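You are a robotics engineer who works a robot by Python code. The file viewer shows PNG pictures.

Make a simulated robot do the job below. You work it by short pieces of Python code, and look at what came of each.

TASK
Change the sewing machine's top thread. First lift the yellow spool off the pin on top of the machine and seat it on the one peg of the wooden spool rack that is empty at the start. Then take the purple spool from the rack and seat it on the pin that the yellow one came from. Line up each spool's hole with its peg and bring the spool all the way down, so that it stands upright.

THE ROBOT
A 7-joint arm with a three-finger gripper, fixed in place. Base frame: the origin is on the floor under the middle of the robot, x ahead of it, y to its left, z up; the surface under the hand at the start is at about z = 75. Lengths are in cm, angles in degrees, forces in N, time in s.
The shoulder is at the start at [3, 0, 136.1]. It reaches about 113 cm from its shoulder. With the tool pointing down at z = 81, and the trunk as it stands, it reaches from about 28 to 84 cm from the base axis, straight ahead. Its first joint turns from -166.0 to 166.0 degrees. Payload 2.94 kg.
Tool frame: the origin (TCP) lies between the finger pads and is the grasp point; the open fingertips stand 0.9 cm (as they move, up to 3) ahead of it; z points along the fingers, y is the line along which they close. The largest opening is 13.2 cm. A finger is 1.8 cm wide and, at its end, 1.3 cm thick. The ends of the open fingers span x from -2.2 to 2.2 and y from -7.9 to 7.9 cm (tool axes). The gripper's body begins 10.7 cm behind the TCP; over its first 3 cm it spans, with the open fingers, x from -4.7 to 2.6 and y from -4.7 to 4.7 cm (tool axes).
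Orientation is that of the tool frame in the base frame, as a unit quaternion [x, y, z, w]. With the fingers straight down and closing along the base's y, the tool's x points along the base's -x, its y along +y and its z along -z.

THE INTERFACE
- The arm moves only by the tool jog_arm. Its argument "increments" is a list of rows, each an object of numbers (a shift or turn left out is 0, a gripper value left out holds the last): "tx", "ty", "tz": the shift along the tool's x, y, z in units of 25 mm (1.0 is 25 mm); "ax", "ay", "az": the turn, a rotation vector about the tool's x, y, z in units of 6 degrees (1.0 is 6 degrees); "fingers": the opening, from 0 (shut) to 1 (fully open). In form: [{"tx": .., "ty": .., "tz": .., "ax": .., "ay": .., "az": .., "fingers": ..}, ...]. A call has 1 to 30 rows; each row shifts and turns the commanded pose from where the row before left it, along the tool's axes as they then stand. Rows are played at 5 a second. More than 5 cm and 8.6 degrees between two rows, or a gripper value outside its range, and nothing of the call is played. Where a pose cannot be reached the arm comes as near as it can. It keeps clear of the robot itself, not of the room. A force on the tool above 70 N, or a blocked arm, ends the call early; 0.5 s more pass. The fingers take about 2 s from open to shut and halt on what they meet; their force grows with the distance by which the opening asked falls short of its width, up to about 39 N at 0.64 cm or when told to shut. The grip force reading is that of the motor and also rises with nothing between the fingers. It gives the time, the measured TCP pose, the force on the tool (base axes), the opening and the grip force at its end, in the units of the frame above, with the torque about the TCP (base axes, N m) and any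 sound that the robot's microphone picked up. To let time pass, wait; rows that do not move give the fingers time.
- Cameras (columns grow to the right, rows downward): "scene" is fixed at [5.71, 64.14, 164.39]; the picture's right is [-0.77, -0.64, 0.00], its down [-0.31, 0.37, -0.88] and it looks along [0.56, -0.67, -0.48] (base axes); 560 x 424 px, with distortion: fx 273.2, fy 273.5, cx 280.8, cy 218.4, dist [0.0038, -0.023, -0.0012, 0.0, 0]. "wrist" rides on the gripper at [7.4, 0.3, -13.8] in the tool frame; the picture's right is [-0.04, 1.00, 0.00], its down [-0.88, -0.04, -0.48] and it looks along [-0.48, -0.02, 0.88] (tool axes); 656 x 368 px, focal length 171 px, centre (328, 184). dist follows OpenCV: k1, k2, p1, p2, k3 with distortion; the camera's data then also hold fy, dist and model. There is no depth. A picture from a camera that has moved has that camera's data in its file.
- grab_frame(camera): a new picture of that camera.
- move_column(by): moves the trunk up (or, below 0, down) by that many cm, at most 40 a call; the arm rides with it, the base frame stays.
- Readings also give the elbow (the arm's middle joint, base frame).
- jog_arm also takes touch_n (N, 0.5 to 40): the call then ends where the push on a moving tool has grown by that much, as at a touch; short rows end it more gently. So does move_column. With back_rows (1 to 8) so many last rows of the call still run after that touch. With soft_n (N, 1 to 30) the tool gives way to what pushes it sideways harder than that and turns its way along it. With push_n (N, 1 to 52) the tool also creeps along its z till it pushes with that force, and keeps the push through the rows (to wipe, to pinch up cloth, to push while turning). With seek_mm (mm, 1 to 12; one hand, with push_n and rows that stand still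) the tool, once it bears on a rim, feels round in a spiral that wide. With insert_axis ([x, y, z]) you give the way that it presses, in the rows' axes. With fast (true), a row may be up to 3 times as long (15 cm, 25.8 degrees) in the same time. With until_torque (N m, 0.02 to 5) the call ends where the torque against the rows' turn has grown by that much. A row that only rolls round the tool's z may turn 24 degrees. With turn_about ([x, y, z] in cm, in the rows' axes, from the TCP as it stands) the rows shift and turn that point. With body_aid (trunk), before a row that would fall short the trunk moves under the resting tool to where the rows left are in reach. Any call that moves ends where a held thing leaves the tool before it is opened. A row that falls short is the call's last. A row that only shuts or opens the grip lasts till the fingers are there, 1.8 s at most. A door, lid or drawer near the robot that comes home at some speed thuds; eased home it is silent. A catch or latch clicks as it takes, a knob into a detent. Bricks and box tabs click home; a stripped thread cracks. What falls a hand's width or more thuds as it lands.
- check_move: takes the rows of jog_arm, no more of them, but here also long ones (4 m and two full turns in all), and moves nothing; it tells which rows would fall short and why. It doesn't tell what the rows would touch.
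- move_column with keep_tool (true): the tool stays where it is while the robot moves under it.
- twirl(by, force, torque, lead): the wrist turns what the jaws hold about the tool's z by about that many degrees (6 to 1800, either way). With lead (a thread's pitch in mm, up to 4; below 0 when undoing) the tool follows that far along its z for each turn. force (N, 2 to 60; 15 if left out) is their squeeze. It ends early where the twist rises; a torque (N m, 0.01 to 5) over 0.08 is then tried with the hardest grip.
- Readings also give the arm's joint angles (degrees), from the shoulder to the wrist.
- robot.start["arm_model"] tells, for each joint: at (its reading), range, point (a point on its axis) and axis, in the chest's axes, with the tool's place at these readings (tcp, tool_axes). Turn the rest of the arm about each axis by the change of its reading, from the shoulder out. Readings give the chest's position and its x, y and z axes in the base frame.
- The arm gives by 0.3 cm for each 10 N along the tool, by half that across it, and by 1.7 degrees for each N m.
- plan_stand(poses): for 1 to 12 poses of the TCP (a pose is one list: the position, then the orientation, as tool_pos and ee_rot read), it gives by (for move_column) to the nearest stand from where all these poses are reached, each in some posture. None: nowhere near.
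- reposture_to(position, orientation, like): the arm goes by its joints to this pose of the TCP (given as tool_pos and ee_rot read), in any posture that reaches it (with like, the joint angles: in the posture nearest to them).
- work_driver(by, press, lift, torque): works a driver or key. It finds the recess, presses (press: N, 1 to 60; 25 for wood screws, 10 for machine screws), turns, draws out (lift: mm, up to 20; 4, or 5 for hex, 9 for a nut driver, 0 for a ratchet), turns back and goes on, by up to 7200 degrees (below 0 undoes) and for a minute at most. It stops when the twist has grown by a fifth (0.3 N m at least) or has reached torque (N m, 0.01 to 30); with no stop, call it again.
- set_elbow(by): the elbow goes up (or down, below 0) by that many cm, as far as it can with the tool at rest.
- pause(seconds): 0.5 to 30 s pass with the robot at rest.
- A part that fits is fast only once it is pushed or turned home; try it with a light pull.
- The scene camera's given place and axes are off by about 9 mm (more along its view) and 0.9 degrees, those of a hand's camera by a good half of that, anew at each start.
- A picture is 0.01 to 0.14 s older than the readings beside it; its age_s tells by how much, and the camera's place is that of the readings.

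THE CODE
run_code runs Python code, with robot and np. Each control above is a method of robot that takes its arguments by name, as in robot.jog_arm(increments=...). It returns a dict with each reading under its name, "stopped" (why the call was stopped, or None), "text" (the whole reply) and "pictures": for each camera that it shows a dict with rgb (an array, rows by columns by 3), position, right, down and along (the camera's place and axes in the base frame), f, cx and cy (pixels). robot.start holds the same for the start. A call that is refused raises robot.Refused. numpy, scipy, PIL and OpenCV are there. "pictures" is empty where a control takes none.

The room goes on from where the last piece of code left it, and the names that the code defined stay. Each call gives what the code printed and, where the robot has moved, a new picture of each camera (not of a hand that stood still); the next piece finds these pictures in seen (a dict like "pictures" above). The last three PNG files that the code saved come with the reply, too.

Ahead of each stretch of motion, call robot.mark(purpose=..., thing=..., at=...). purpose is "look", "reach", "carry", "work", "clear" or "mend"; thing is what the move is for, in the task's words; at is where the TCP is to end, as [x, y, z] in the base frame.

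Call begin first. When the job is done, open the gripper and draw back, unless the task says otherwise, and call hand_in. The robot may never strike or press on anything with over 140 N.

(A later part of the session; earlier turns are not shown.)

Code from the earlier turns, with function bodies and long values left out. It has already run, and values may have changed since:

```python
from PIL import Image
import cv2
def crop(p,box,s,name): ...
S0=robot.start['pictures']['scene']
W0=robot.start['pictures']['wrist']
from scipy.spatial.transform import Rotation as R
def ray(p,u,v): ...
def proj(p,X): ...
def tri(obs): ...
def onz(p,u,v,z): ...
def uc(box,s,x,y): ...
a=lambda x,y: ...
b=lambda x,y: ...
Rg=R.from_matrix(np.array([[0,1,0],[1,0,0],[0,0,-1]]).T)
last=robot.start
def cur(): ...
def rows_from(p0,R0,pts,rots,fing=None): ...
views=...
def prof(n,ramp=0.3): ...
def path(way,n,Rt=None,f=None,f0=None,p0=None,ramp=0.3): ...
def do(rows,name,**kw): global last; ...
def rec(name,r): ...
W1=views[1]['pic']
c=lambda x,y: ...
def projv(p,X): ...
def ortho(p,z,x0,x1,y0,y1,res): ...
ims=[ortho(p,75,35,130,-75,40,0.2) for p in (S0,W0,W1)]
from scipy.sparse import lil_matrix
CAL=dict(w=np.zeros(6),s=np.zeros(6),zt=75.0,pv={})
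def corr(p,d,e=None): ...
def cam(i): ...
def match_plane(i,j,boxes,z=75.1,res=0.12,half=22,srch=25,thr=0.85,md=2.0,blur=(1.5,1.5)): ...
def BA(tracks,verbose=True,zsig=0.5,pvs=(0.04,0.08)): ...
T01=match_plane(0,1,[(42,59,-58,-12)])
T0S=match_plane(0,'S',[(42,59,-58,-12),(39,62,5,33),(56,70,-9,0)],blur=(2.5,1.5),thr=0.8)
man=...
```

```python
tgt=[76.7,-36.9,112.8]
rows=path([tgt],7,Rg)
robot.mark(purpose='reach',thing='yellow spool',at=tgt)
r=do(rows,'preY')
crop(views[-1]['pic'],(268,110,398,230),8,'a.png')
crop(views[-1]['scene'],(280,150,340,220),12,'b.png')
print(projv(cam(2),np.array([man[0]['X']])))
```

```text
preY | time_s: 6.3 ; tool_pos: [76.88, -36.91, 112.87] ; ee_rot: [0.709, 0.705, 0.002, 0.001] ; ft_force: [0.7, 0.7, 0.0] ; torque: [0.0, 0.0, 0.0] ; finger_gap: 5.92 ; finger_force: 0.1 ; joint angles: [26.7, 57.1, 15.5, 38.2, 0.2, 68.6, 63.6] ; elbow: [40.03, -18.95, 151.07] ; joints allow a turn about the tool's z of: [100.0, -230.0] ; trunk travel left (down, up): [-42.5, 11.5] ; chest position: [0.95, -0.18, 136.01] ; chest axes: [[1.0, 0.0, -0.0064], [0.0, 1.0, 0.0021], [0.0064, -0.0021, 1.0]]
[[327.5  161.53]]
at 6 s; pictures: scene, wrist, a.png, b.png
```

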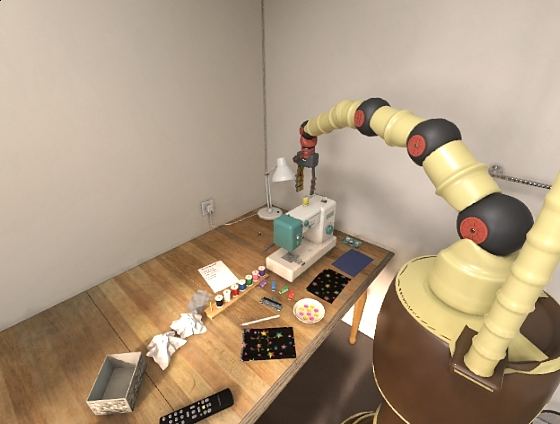

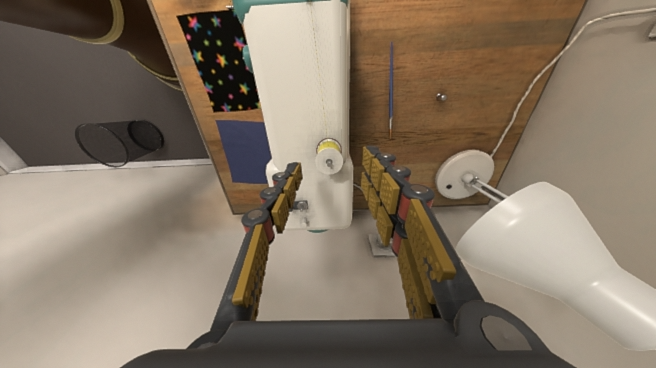

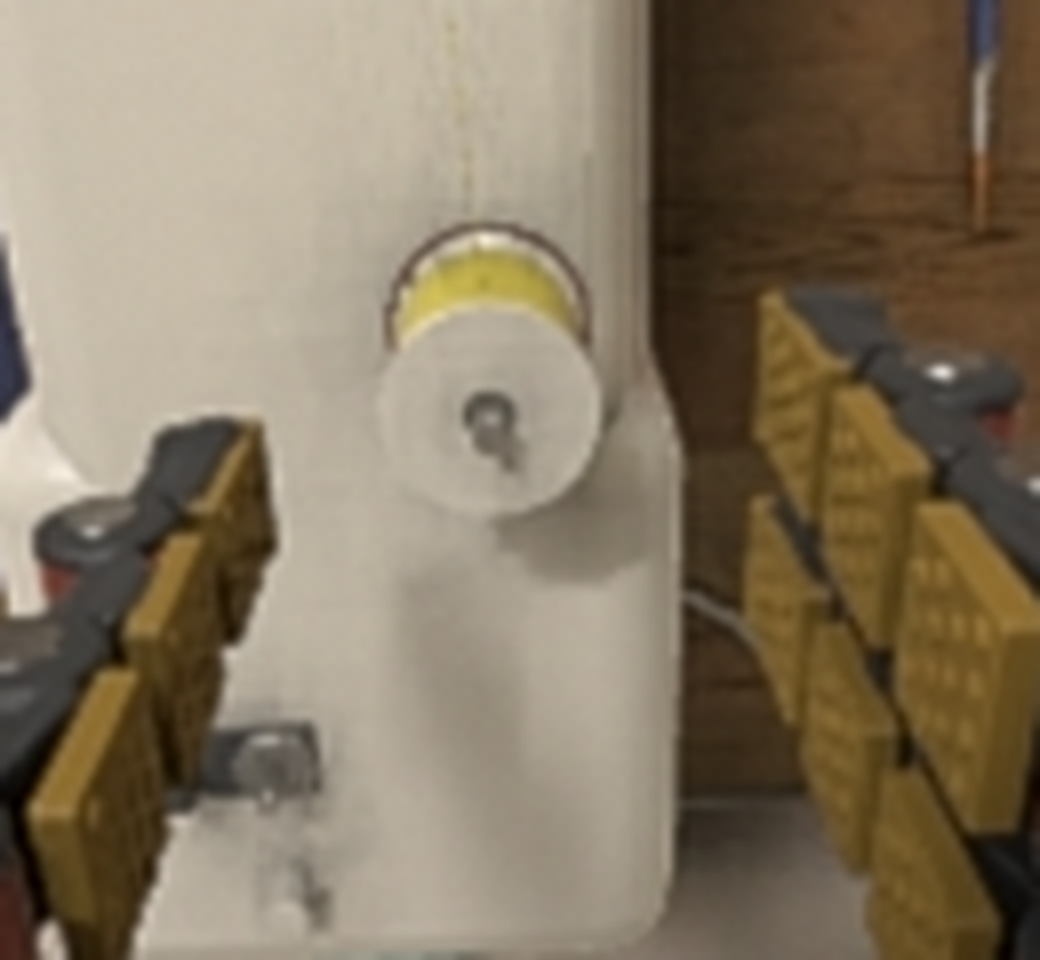

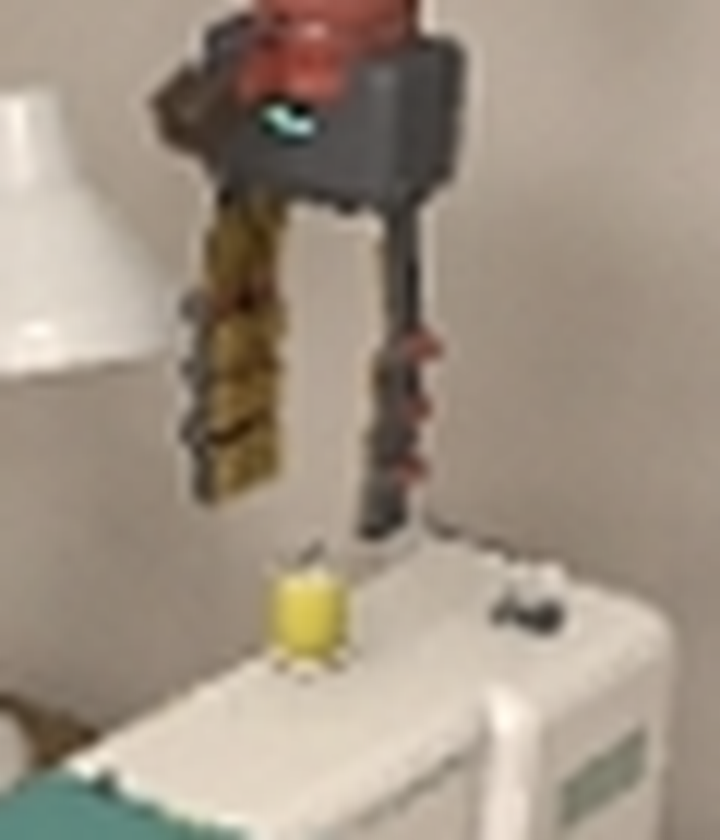

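```python
d=lambda x,y:uc((268,110),8,x,y)
T12=match_plane(1,2,[(42,57,-58,-16),(88,108,-45,-18)],srch=12,thr=0.88)
T02=match_plane(0,2,[(42,57,-58,-16)],srch=12)
print(len(T12),len(T02))
man[0]['obs'].append((2,*d(489,411),0.3))
man[2]['obs'].append((2,*d(270,765),1.0))
TR=T01+T0S+T12+T02
BA(TR+man)
# nominal camera in tool frame (mean of reported)
def toolcam():
    ps=[];Ms=[]
    for v in views:
        p=v['pic'];Ri=v['rot'].inv();ps.append(Ri.apply(p['position']-v['pos']));Ms.append([Ri.apply(p[k]) for k in('right','down','along')])
    M=np.mean(Ms,0);q=dict(position=np.mean(ps,0),right=M[0],down=M[1],along=M[2],f=171.,cx=328.,cy=184.)
    return q,np.array(ps)
tc0,ps=toolcam();print(ps)
tc=corr(tc0,CAL['w']);print(tc)
def ony(p,u,v,y):
    o,dd=ray(p,u,v);return o+dd*(y-o[1])/dd[1]
def onx(p,u,v,x):
    o,dd=ray(p,u,v);return o+dd*(x-o[0])/dd[0]
for n,(x,y),yy,xx in [('L near',(262,425),-2.96,0.9),('L far',(276,545),-2.96,-0.9),('R1 near',(760,293),2.96,2.2),('R1 far',(754,437),2.96,0.4),('R2 near',(750,500),2.96,-0.4),('R2 far',(745,615),2.96,-2.2)]:
    print(n,ony(tc,*d(x,y),yy),onx(tc,*d(x,y),xx))
crop(views[-1]['pic'],(350,138,395,215),13,'a.png')
crop(views[-1]['pic'],(270,150,315,215),13,'b.png')
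```

```text
23 20
w [-0.07  0.32  0.31 -0.27 -0.3  -0.22] sd [0.14 0.17 0.24 0.13 0.15 0.21]
s [-0.32  0.34 -0.16 -0.23 -0.61 -0.59] sd [0.47 0.48 0.5  0.2  0.19 0.25]
zt 75.52 0.32 cost 42.3 218
{0: (84, 0.04), 1: (57, 0.04), 'S': (32, 0.06), 2: (45, 0.04)}
Ytop [ 76.73 -36.9  108.21] [0.12 0.11 0.29] [[(0.1), (-0.1)], [(0.3), (0.1)], [(0.0), (-0.1)], [(-0.2), (-0.0)]]
lampsw [114.67 -59.25  78.01] [0.59 0.42 0.69] [[(-0.0), (0.2)], [(-0.4), (0.0)], [(-0.2), (0.0)]]
winder [ 72.01 -45.63 104.23] [0.16 0.32 0.55] [[(-0.2), (0.3)], [(-0.1), (0.1)], [(0.1), (-0.1)]]
purple [78.47 -6.56 81.51] [0.29 0.25 0.44] [[(0.0), (0.1)], [(0.1), (0.1)]]
[[  7.32   0.38 -13.58]
 [  7.27   0.26 -13.61]
 [  7.45   0.3  -13.69]]
{'position': array([  6.92,   0.22, -13.51]), 'right': array([-0.04,  1.  ,  0.01]), 'down': array([-0.88, -0.04, -0.48]), 'along': array([-0.48, -0.03,  0.88]), 'f': 171.0, 'cx': 328.0, 'cy': 184.0}
L near [ 0.64 -2.96  2.66] [ 0.9  -2.83  1.99]
L far [-1.   -2.96  2.56] [-0.9  -2.92  2.35]
R1 near [2.51 2.96 1.23] [2.2  3.15 2.25]
R1 far [0.86 2.96 1.12] [0.4  3.17 2.23]
R2 near [0.05 2.96 1.16] [-0.4   3.14  2.12]
R2 far [-1.46  2.96  1.07] [-2.2   3.2   2.37]
at 6 s; pictures: a.png, b.png
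```

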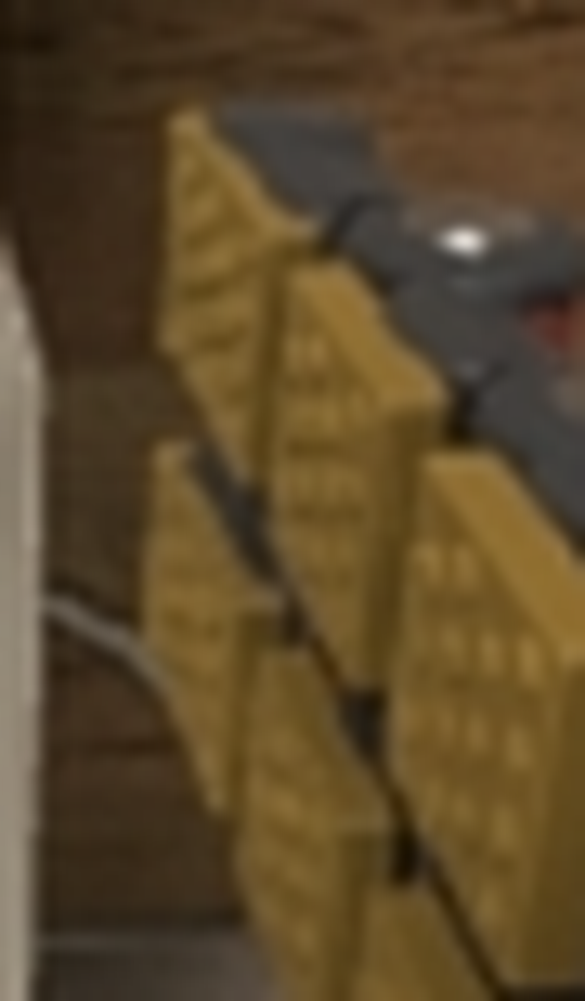

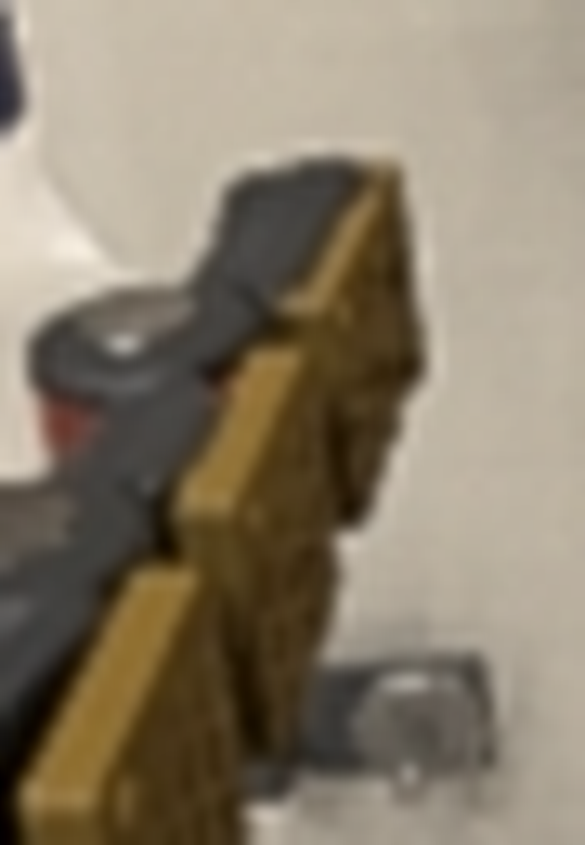

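```python
e=lambda x,y:uc((350,138),13,x,y)
g=lambda x,y:uc((270,150),13,x,y)
for n,xy in [('d0',(172,112)),('d1',(270,250)),('m0',(285,270)),('m1',(388,405)),('p0',(420,462)),('p1',(565,660))]: print(n,onx(tc,*e(*xy),2.2))
for n,xy in [('d0',(400,162)),('d1',(315,318)),('m0',(303,350)),('m1',(238,512)),('p0',(198,572)),('p1',(100,805))]: print(n,onx(tc,*g(*xy),0.9))
def circ(C,r,n=72,ax=None):
    t=np.linspace(0,2*np.pi,n,endpoint=False)
    return np.array(C)+np.stack([r*np.cos(t),r*np.sin(t),0*t],-1)
def overlay(p,box,s,curves,name):
    im=np.array(Image.fromarray(p['rgb']).crop(box).resize(((box[2]-box[0])*s,(box[3]-box[1])*s),Image.BICUBIC))
    for P,col in curves:
        uv=(projv(p,np.atleast_2d(P))-box[:2]+0.5)*s
        for u in uv: cv2.circle(im,(int(round(u[0])),int(round(u[1]))),2,col,-1)
    if name: Image.fromarray(im).save(name)
    return im
Y=man[0]['X']
cv=[(circ(Y,1.62),(255,0,0)),(circ(Y-[0,0,4.0],1.62),(0,0,255)),(circ(Y-[0,0,4.3],1.8),(0,160,0))]
i1=overlay(cam(0),(297,200,337,240),14,cv,None);i2=overlay(cam(1),(330,122,370,162),14,cv,None);i3=overlay(cam(2),(308,136,348,176),14,cv,None)
Image.fromarray(np.hstack([i1,i2,i3])).save('a.png')
```

```text
d0 [2.2  3.17 2.25]
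d1 [ 2.2   3.26 -0.67]
m0 [ 2.2   3.28 -1.02]
m1 [ 2.2   3.37 -3.01]
p0 [ 2.2   3.35 -3.69]
p1 [ 2.2   3.43 -5.61]
d0 [ 0.9  -2.85  2.17]
d1 [ 0.9  -3.   -0.55]
m0 [ 0.9  -2.99 -1.02]
m1 [ 0.9  -2.97 -3.02]
p0 [ 0.9  -3.05 -3.64]
p1 [ 0.9  -3.04 -5.6 ]
at 6 s; pictures: a.png
```

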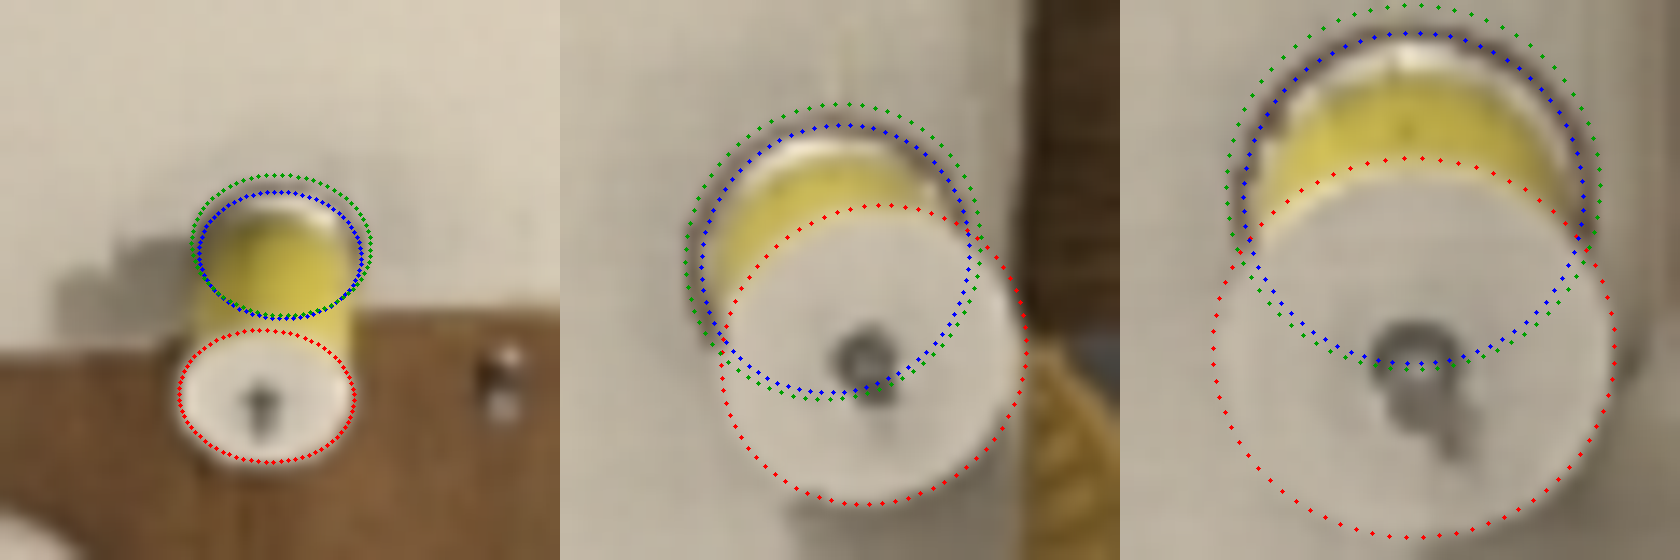

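```python
s_t=onz(tc,*d(489,411),112.87-108.21);print(s_t)
def rel(dv,n,f=None,ramp=0.4):
    s=np.diff(np.r_[0,prof(n,ramp)]);rows=[]
    for k in s:
        r=dict(tx=float(dv[0]*k/2.5),ty=float(dv[1]*k/2.5),tz=float(dv[2]*k/2.5))
        if f is not None: r['fingers']=f
        rows.append(r)
    return rows
dv=np.array([s_t[0],s_t[1]-0.16,5.05]);p,Rc=cur();tgt=p+Rc.apply(dv);print(dv,tgt)
robot.mark(purpose='reach',thing='yellow spool',at=[float(x) for x in tgt])
r=do(rel(dv,7,f=0.33),'atY')
crop(views[-1]['pic'],(278,125,388,235),9,'a.png')
crop(views[-1]['scene'],(280,160,340,220),12,'b.png')
```

```text
[-0.06 -0.13  4.66]
[-0.06 -0.29  5.05] [ 76.61 -36.96 107.82]
atY | time_s: 8.1 ; tool_pos: [76.54, -37.17, 107.73] ; ee_rot: [0.709, 0.705, 0.002, 0.0] ; ft_force: [-0.3, 0.2, 0.5] ; torque: [-0.03, -0.02, -0.01] ; finger_gap: 4.31 ; finger_force: 0.0 ; joint angles: [26.9, 59.6, 16.8, 38.1, 0.2, 64.9, 63.3] ; elbow: [40.45, -19.18, 148.18] ; joints allow a turn about the tool's z of: [100.0, -230.0] ; trunk travel left (down, up): [-42.5, 11.5] ; chest position: [0.97, -0.19, 136.01] ; chest axes: [[1.0, 0.0, -0.0066], [0.0, 1.0, 0.0022], [0.0066, -0.0022, 1.0]]
at 8 s; pictures: scene, wrist, a.png, b.png
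```

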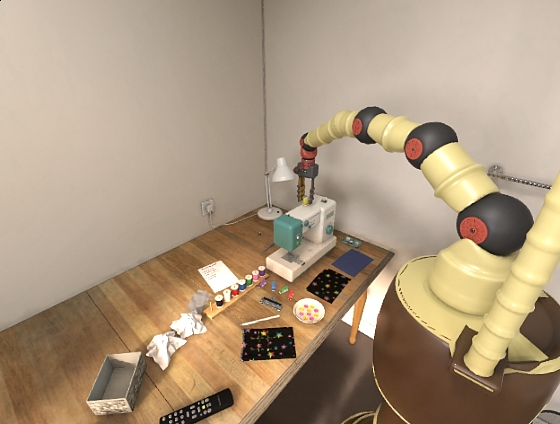

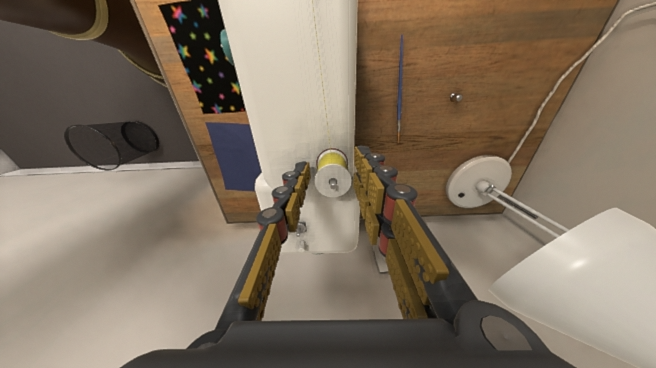

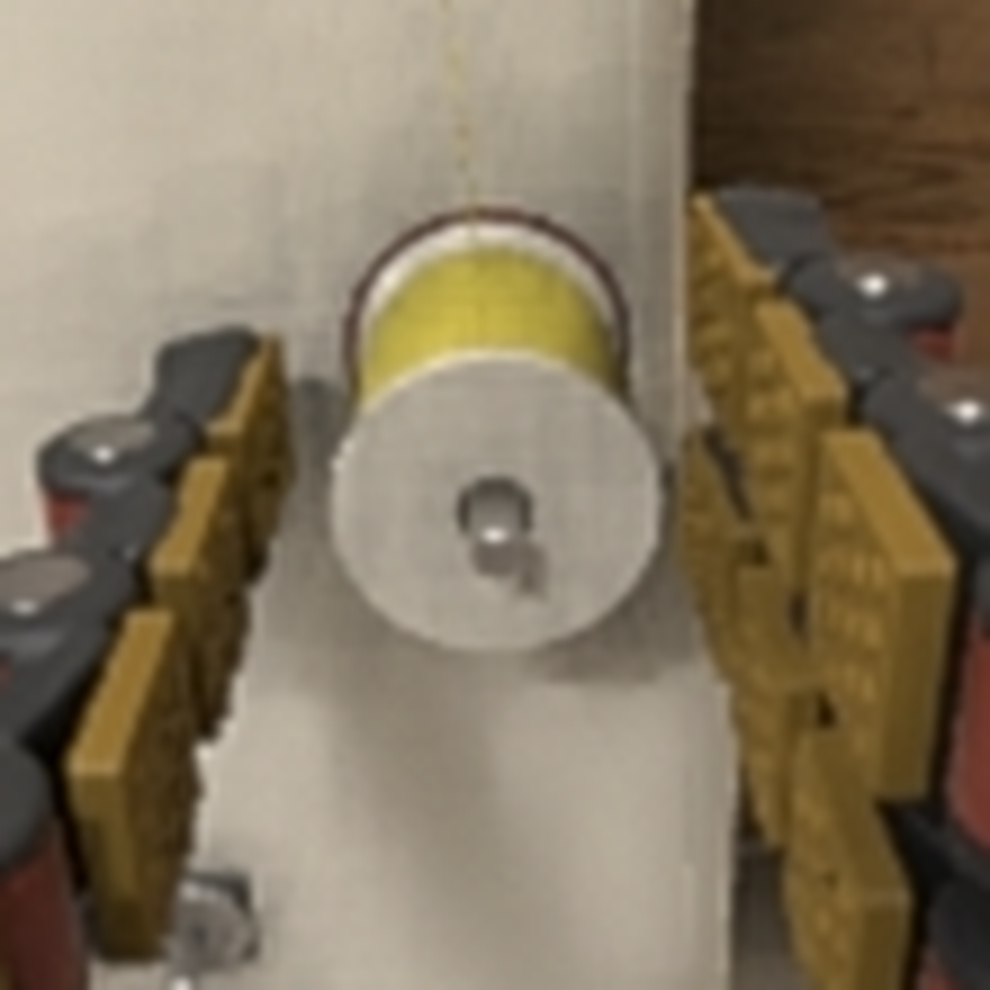

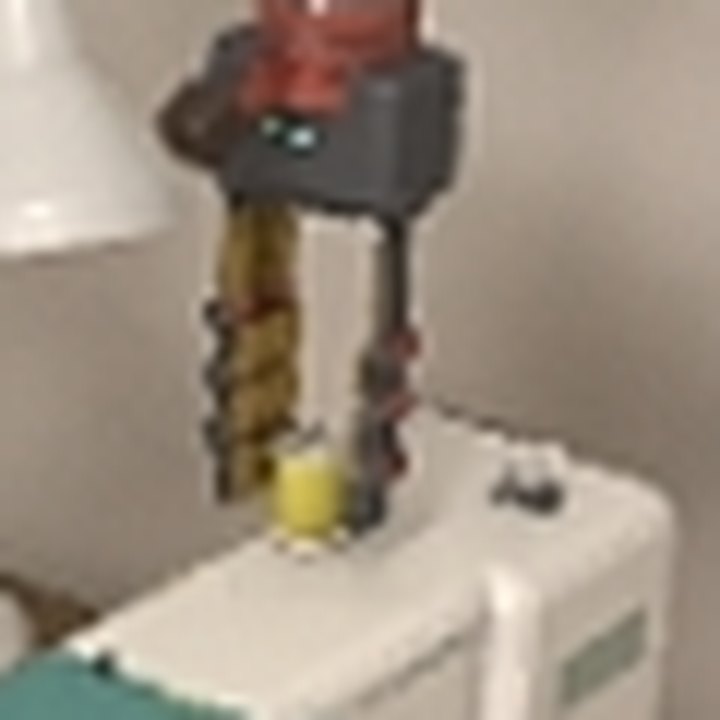

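```python
from scipy.ndimage import map_coordinates
h=lambda x,y:uc((278,125),9,x,y)
T23=match_plane(2,3,[(42,55,-58,-18),(90,108,-45,-20)],srch=12,thr=0.88)
T13=match_plane(1,3,[(42,55,-58,-18),(90,108,-45,-20)],srch=12,thr=0.88)
man[0]['obs'].append((3,*h(497,512),0.3))
TR=T01+T0S+T12+T02+T23+T13
BA(TR+man)
tc0,ps=toolcam();print(ps);tc=corr(tc0,CAL['w'])
print('pads',onx(tc,*h(278,338),0.9),onx(tc,*h(294,470),-0.9),onx(tc,*h(694,200),2.2),onx(tc,*h(690,360),0.4),onx(tc,*h(686,432),-0.4))
for z in (-0.2,-0.5,-0.8):
    pts=np.array([onz(tc,*h(*xy),z) for xy in [(331,505),(662,505),(497,352),(497,652)]])
    print(z,pts.mean(0),pts[1,1]-pts[0,1],pts[2,0]-pts[3,0],(pts[2,0]+pts[3,0])/2,'hole',onz(tc,*h(496,513),z))
```

```text
w [-0.11  0.35  0.34 -0.27 -0.27 -0.21] sd [0.13 0.17 0.24 0.13 0.14 0.21]
s [-0.29  0.31 -0.1  -0.22 -0.62 -0.58] sd [0.47 0.48 0.46 0.2  0.19 0.25]
zt 75.56 0.3 cost 47.5 300
{0: (84, 0.03), 1: (76, 0.04), 'S': (32, 0.06), 2: (66, 0.03), 3: (41, 0.03)}
Ytop [ 76.71 -36.9  108.29] [0.11 0.1  0.28] [[(0.1), (-0.1)], [(0.4), (0.2)], [(0.1), (-0.1)], [(-0.1), (0.1)], [(-0.0), (-0.1)]]
lampsw [114.65 -59.21  78.09] [0.57 0.42 0.68] [[(-0.0), (0.2)], [(-0.4), (0.0)], [(-0.2), (0.1)]]
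winder [ 72.01 -45.61 104.27] [0.16 0.32 0.55] [[(-0.1), (0.2)], [(-0.1), (0.1)], [(0.1), (-0.1)]]
purple [78.49 -6.59 81.56] [0.29 0.23 0.43] [[(0.0), (0.1)], [(0.1), (0.1)]]
[[  7.32   0.38 -13.58]
 [  7.27   0.26 -13.61]
 [  7.45   0.3  -13.69]
 [  7.55   0.29 -13.6 ]]
pads [ 0.9  -2.09  2.13] [-0.9  -2.12  2.55] [2.2  2.37 2.25] [0.4  2.39 2.28] [-0.4   2.35  2.13]
-0.2 [-0.04  0.21 -0.2 ] 3.2198666393273587 3.296309683311594 -0.06846902936745503 hole [-0.1  0.2 -0.2]
-0.5 [ 0.12  0.21 -0.5 ] 3.1471589887156033 3.2218758760740274 0.08970665943557998 hole [ 0.06  0.2  -0.5 ]
-0.8 [ 0.27  0.21 -0.8 ] 3.0744513381038487 3.147442068836461 0.247882348238615 hole [ 0.22  0.2  -0.8 ]
at 8 s; pictures: none, as the robot has not moved
```

```python
p,Rc=cur()
robot.mark(purpose='reach',thing='yellow spool',at=[float(x) for x in p])
r=do([dict(fingers=0.19),dict(fingers=0.19),dict(fingers=0.19)],'gripY')
crop(views[-1]['pic'],(278,125,388,235),9,'a.png')
```

```text
gripY | time_s: 9.5 ; tool_pos: [76.55, -37.12, 107.7] ; ee_rot: [0.71, 0.705, 0.002, -0.001] ; ft_force: [-0.4, 0.4, 0.0] ; mean force: [-0.27, 0.09, 0.06] ; torque: [0.02, 0.06, 0.01] ; finger_gap: 2.92 ; finger_force: 18.2 ; joint angles: [26.9, 60.0, 16.6, 37.9, 0.3, 65.3, 63.3] ; elbow: [40.57, -19.02, 148.41] ; joints allow a turn about the tool's z of: [100.0, -230.0] ; trunk travel left (down, up): [-42.5, 11.5] ; chest position: [0.96, -0.18, 136.01] ; chest axes: [[1.0, 0.0, -0.0065], [0.0, 1.0, 0.0022], [0.0065, -0.0022, 1.0]]
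at 10 s; pictures: scene, wrist, a.png
```

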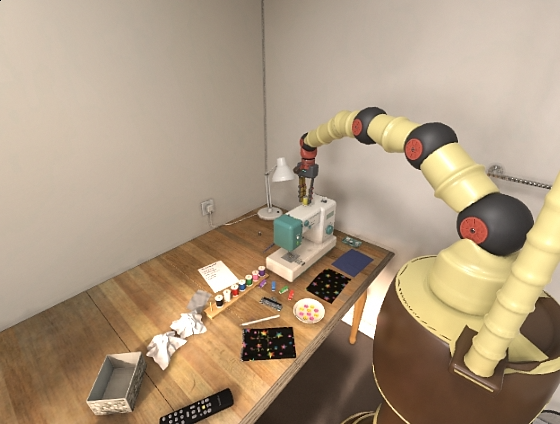

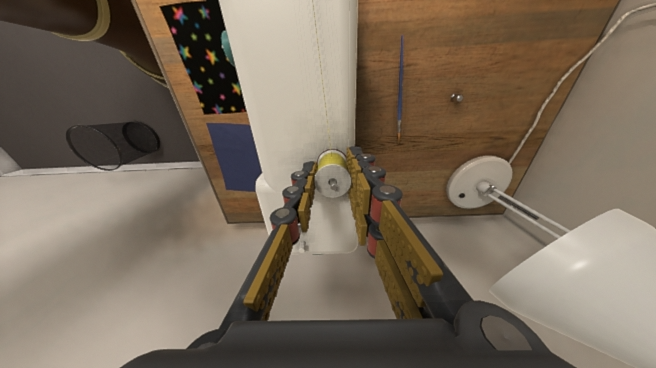

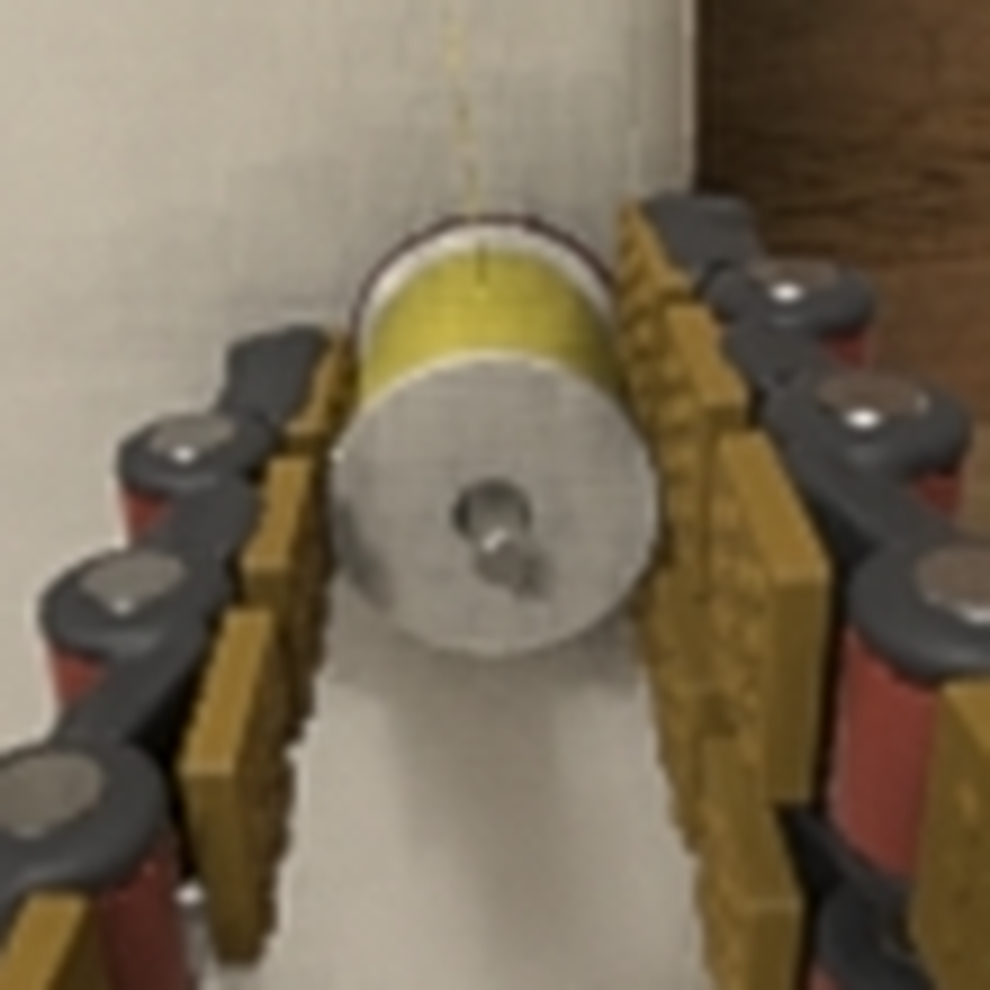

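```python
PY=np.array(last['tool_pos']);RY=R.from_quat(last['ee_rot'])
robot.mark(purpose='carry',thing='yellow spool',at=[76.55,-37.1,115.2])
r=do(rel([0,0,-7.5],12,ramp=0.3),'liftY',touch_n=8)
crop(views[-1]['pic'],(278,110,388,220),9,'a.png')
crop(views[-1]['scene'],(280,160,340,220),12,'b.png')
```

```text
liftY | time_s: 13.1 ; tool_pos: [76.34, -37.02, 115.12] ; ee_rot: [0.71, 0.705, 0.002, -0.001] ; ft_force: [-0.4, 0.4, 0.1] ; torque: [0.0, 0.0, 0.01] ; finger_gap: 2.92 ; finger_force: 18.1 ; joint angles: [26.9, 55.8, 14.5, 38.8, 0.3, 70.6, 63.3] ; elbow: [39.79, -18.43, 152.45] ; joints allow a turn about the tool's z of: [100.0, -230.0] ; trunk travel left (down, up): [-42.5, 11.5] ; chest position: [0.94, -0.17, 136.01] ; chest axes: [[1.0, 0.0, -0.0064], [0.0, 1.0, 0.0021], [0.0064, -0.0021, 1.0]]
at 13 s; pictures: scene, wrist, a.png, b.png
```

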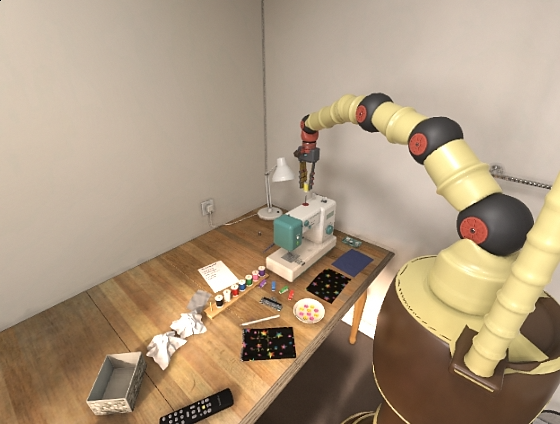

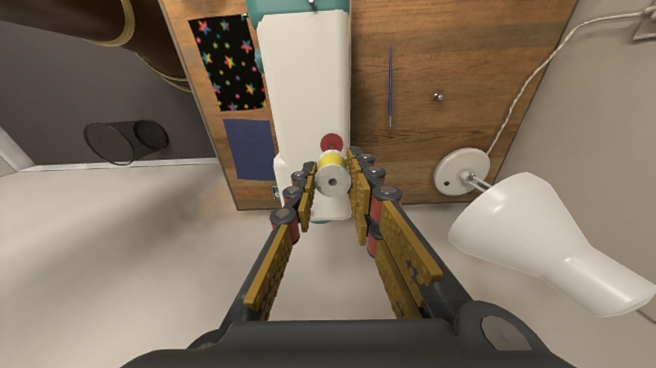

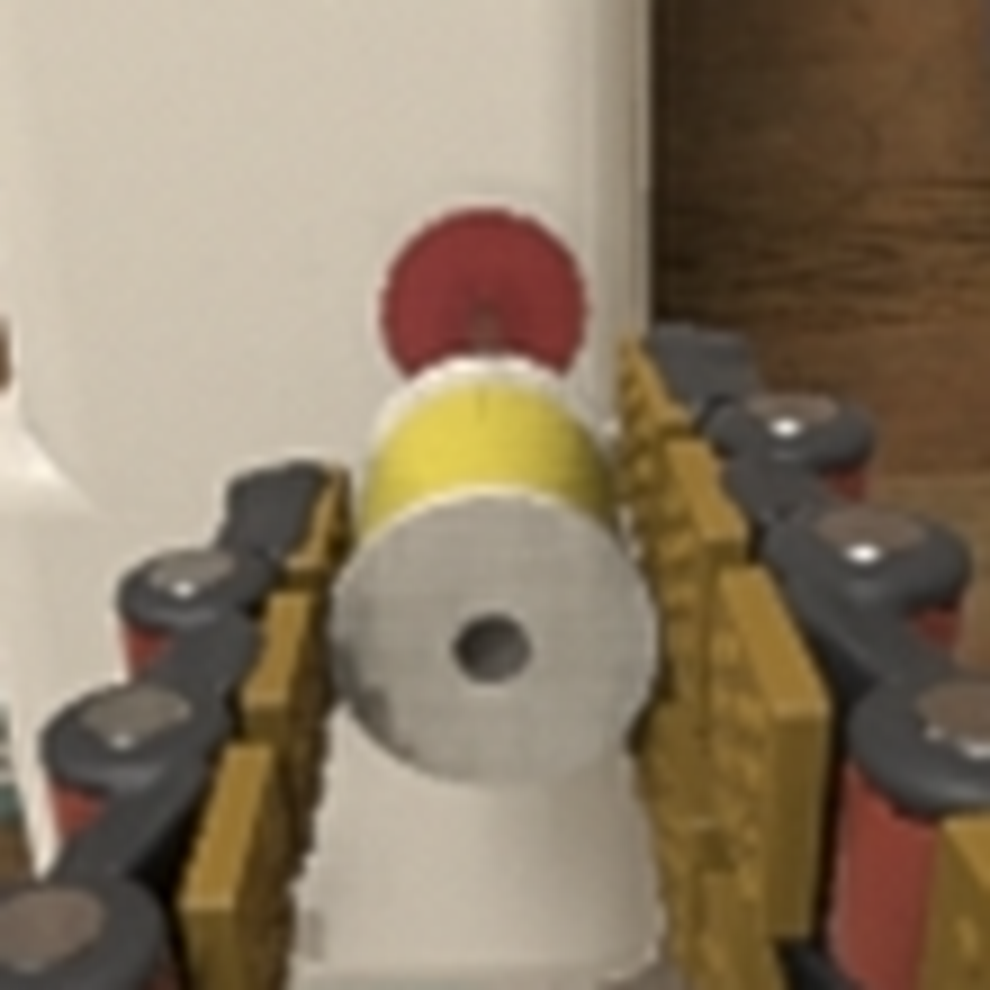

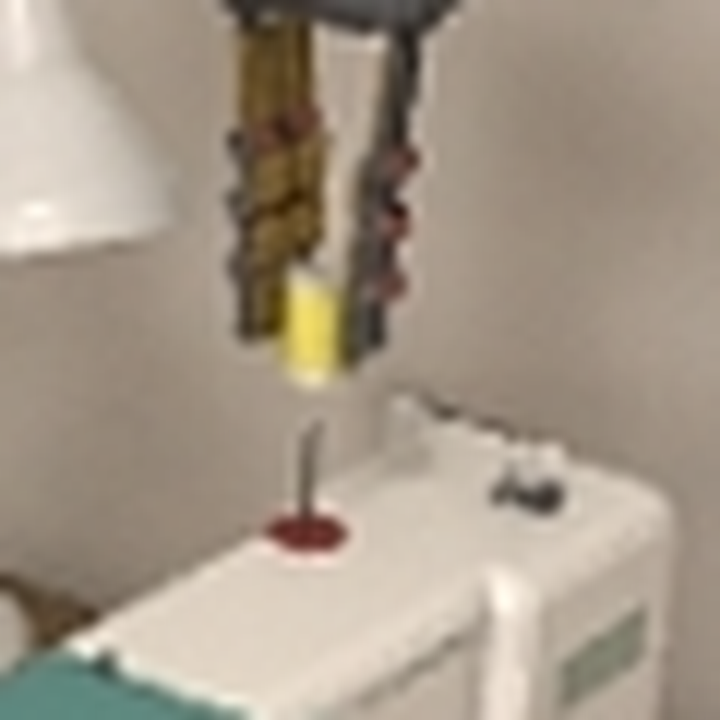

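```python
k_=lambda x,y:uc((195,255),14,x,y)
Sc=cam('S')
tops=dict(purple=(932,183),pink=(846,243),green=(752,308),blue=(660,375),red=(555,445),white=(447,517),black=(335,600))
for n,xy in tops.items(): print(n,onz(Sc,*k_(*xy),81.4))
for z in (76.8,77.2,77.6): print('pegbase',onz(Sc,*k_(232,783),z))
for z in (81,81.5,82): print('pegtop',onz(Sc,*k_(216,660),z))
way=[[77,-20,115.3],[77.6,-3,108],[78.6,13.8,91]]
rows=path(way,22,Rg)
print(robot.check_move(increments=rows)['text'])
p,Rc=cur()
for r_ in rows:
    p=p+Rc.apply(np.array([r_['tx'],r_['ty'],r_['tz']])*2.5);Rc=Rc*R.from_rotvec(np.radians(np.array([r_['ax'],r_['ay'],r_['az']])*6));print(p,end=' ')
```

```text
purple [78.55 -6.5  81.4 ]
pink [78.54 -2.44 81.4 ]
green [78.56  1.79 81.4 ]
blue [78.45  5.86 81.4 ]
red [78.55 10.1  81.4 ]
white [78.65 14.26 81.4 ]
black [78.48 18.59 81.4 ]
pegbase [78.98 22.58 76.8 ]
pegbase [78.65 22.77 77.2 ]
pegbase [78.31 22.97 77.6 ]
pegtop [79.55 22.1  81.  ]
pegtop [79.1  22.35 81.5 ]
pegtop [78.66 22.61 82.  ]
every row is in reach
[ 76.36 -36.59 115.13] [ 76.41 -35.35 115.17] [ 76.49 -33.36 115.21] [ 76.59 -30.76 115.25] [ 76.71 -27.72 115.28] [ 76.83 -24.42 115.3 ] [ 76.96 -21.07 115.3 ] [ 77.08 -17.75 115.11] [ 77.19 -14.42 114.23] [ 77.3  -11.14 112.81] [ 77.4   -7.97 111.08] [ 77.52  -4.94 109.23] [ 77.64  -2.13 107.44] [ 77.77   0.57 105.52] [ 77.91   3.18 103.38] [ 78.05   5.69 101.02] [78.19  8.02 98.57] [78.32 10.04 96.19] [78.44 11.66 94.08] [78.52 12.85 92.42] [78.58 13.56 91.36] [78.6 13.8 91. ]
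at 13 s; pictures: scene, wrist
```

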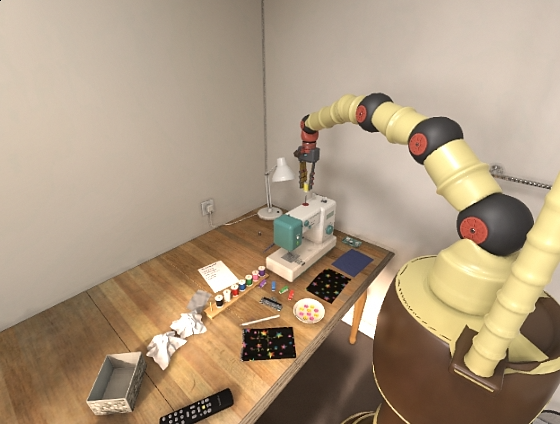

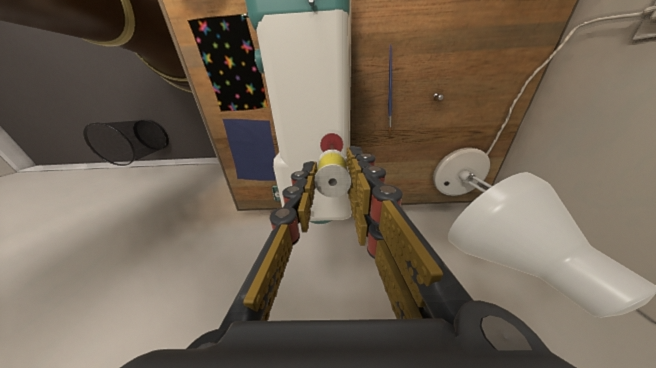

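```python
way=[[77,-20,115.3],[77.6,-2,108],[78.5,16.3,90.0]]
rows=path(way,22,Rg)
robot.mark(purpose='carry',thing='yellow spool',at=way[-1])
r=do(rows,'nearPeg')
crop(views[-1]['pic'],(268,70,398,200),8,'a.png')
crop(views[-1]['scene'],(190,245,270,325),12,'b.png')
```

```text
nearPeg | time_s: 18.6 ; tool_pos: [78.42, 16.15, 90.02] ; ee_rot: [0.706, 0.708, 0.002, 0.001] ; ft_force: [0.7, -0.3, -1.0] ; torque: [0.01, -0.01, -0.02] ; finger_gap: 2.92 ; finger_force: 17.9 ; joint angles: [-12.1, 65.2, 23.8, 42.6, 0.1, 47.8, 102.0] ; elbow: [44.85, 8.98, 141.45] ; joints allow a turn about the tool's z of: [70.0, -270.0] ; trunk travel left (down, up): [-42.5, 11.5] ; chest position: [0.95, 0.35, 135.99] ; chest axes: [[1.0, 0.0, -0.0071], [0.0, 1.0, -0.0022], [0.0071, 0.0022, 1.0]]
at 19 s; pictures: scene, wrist, a.png, b.png
```

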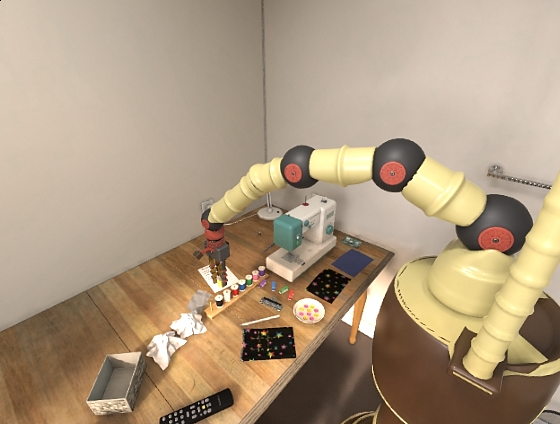

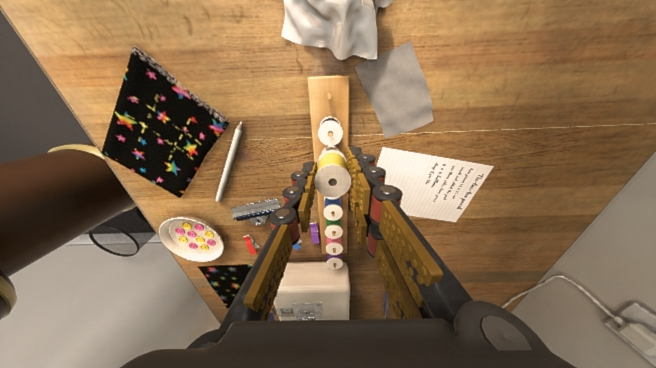

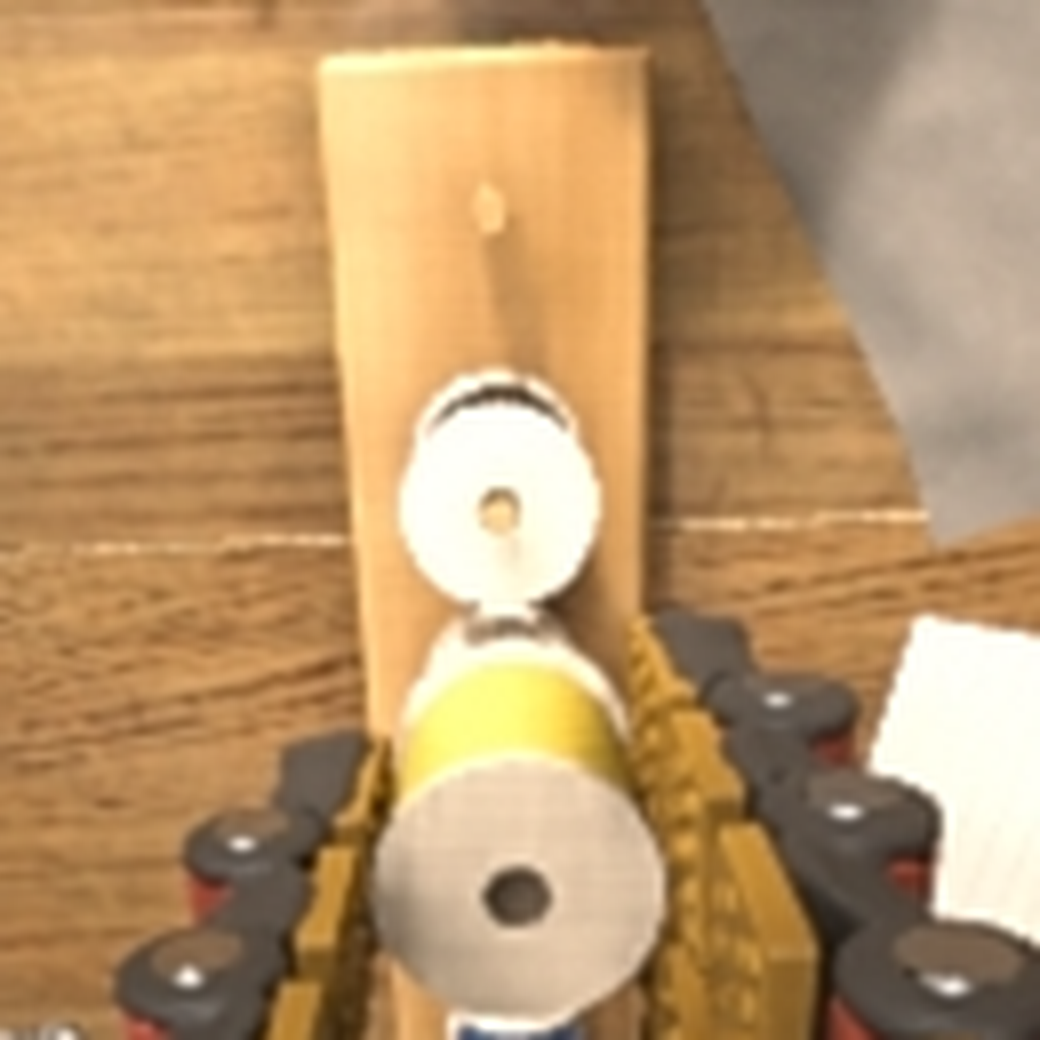

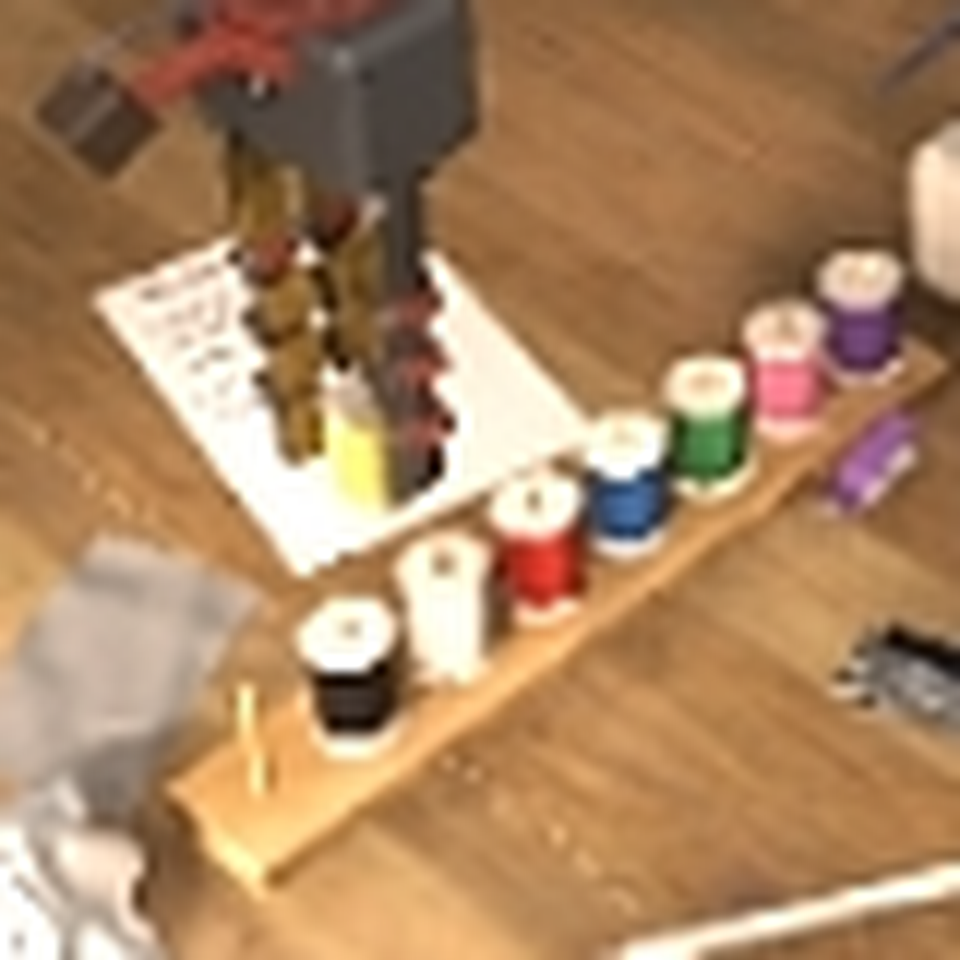

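```python
print([ (i,v['name']) for i,v in enumerate(views)])
def avg(camera,n=6):
    fs=[robot.grab_frame(camera=camera)['pictures'][camera] for _ in range(n)]
    q=dict(fs[0]);q['rgb']=np.clip(np.mean([f['rgb'].astype(float) for f in fs],0)+0.5,0,255).astype(np.uint8)
    print('pos spread',np.std([f['position'] for f in fs],0))
    return q
views[6]['pic']=avg('wrist')
V=views[6]['pic']
im=V['rgb'][84:144,309:349].astype(float)
big=cv2.resize(im,None,fx=16,fy=16,interpolation=cv2.INTER_CUBIC)
gch=cv2.resize(im[...,2],None,fx=16,fy=16,interpolation=cv2.INTER_CUBIC)
gch=np.clip((gch-90)/(190-90),0,1)*255
Image.fromarray(np.hstack([np.clip(big,0,255),np.dstack([gch]*3)]).astype(np.uint8)).save('a.png')
crop(V,(312,190,358,280),11,'b.png')
print(V['rgb'][90:102,324:334,2])
```

```text
[(0, 'start'), (1, 'aboveY'), (2, 'preY'), (3, 'atY'), (4, 'gripY'), (5, 'liftY'), (6, 'nearPeg')]
pos spread [0. 0. 0.]
[[121 120 118 117 115 110 107 111 115 115]
 [115 115 114 113 114 108 105 109 111 111]
 [114 113 113 111 116 106 102 104 108 109]
 [112 110 109 115 137 120 105 102 105 109]
 [111 108 108 121 142 139 121 103 102 105]
 [112 109 108 122 131 132 128 104 101 104]
 [110 108 108 122 128 131 131  99  96 101]
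 [111 109 107 110 129 134 130  85  86  96]
 [110 108 105 105 127 132 117  84  84  94]
 [112 110 109 108 105  93  84  81  85  92]
 [110 107 107 107  94  83  80  82  85  89]
 [113 110 109 108  97  85  82  84  85  87]]
at 19 s; pictures: a.png, b.png
```

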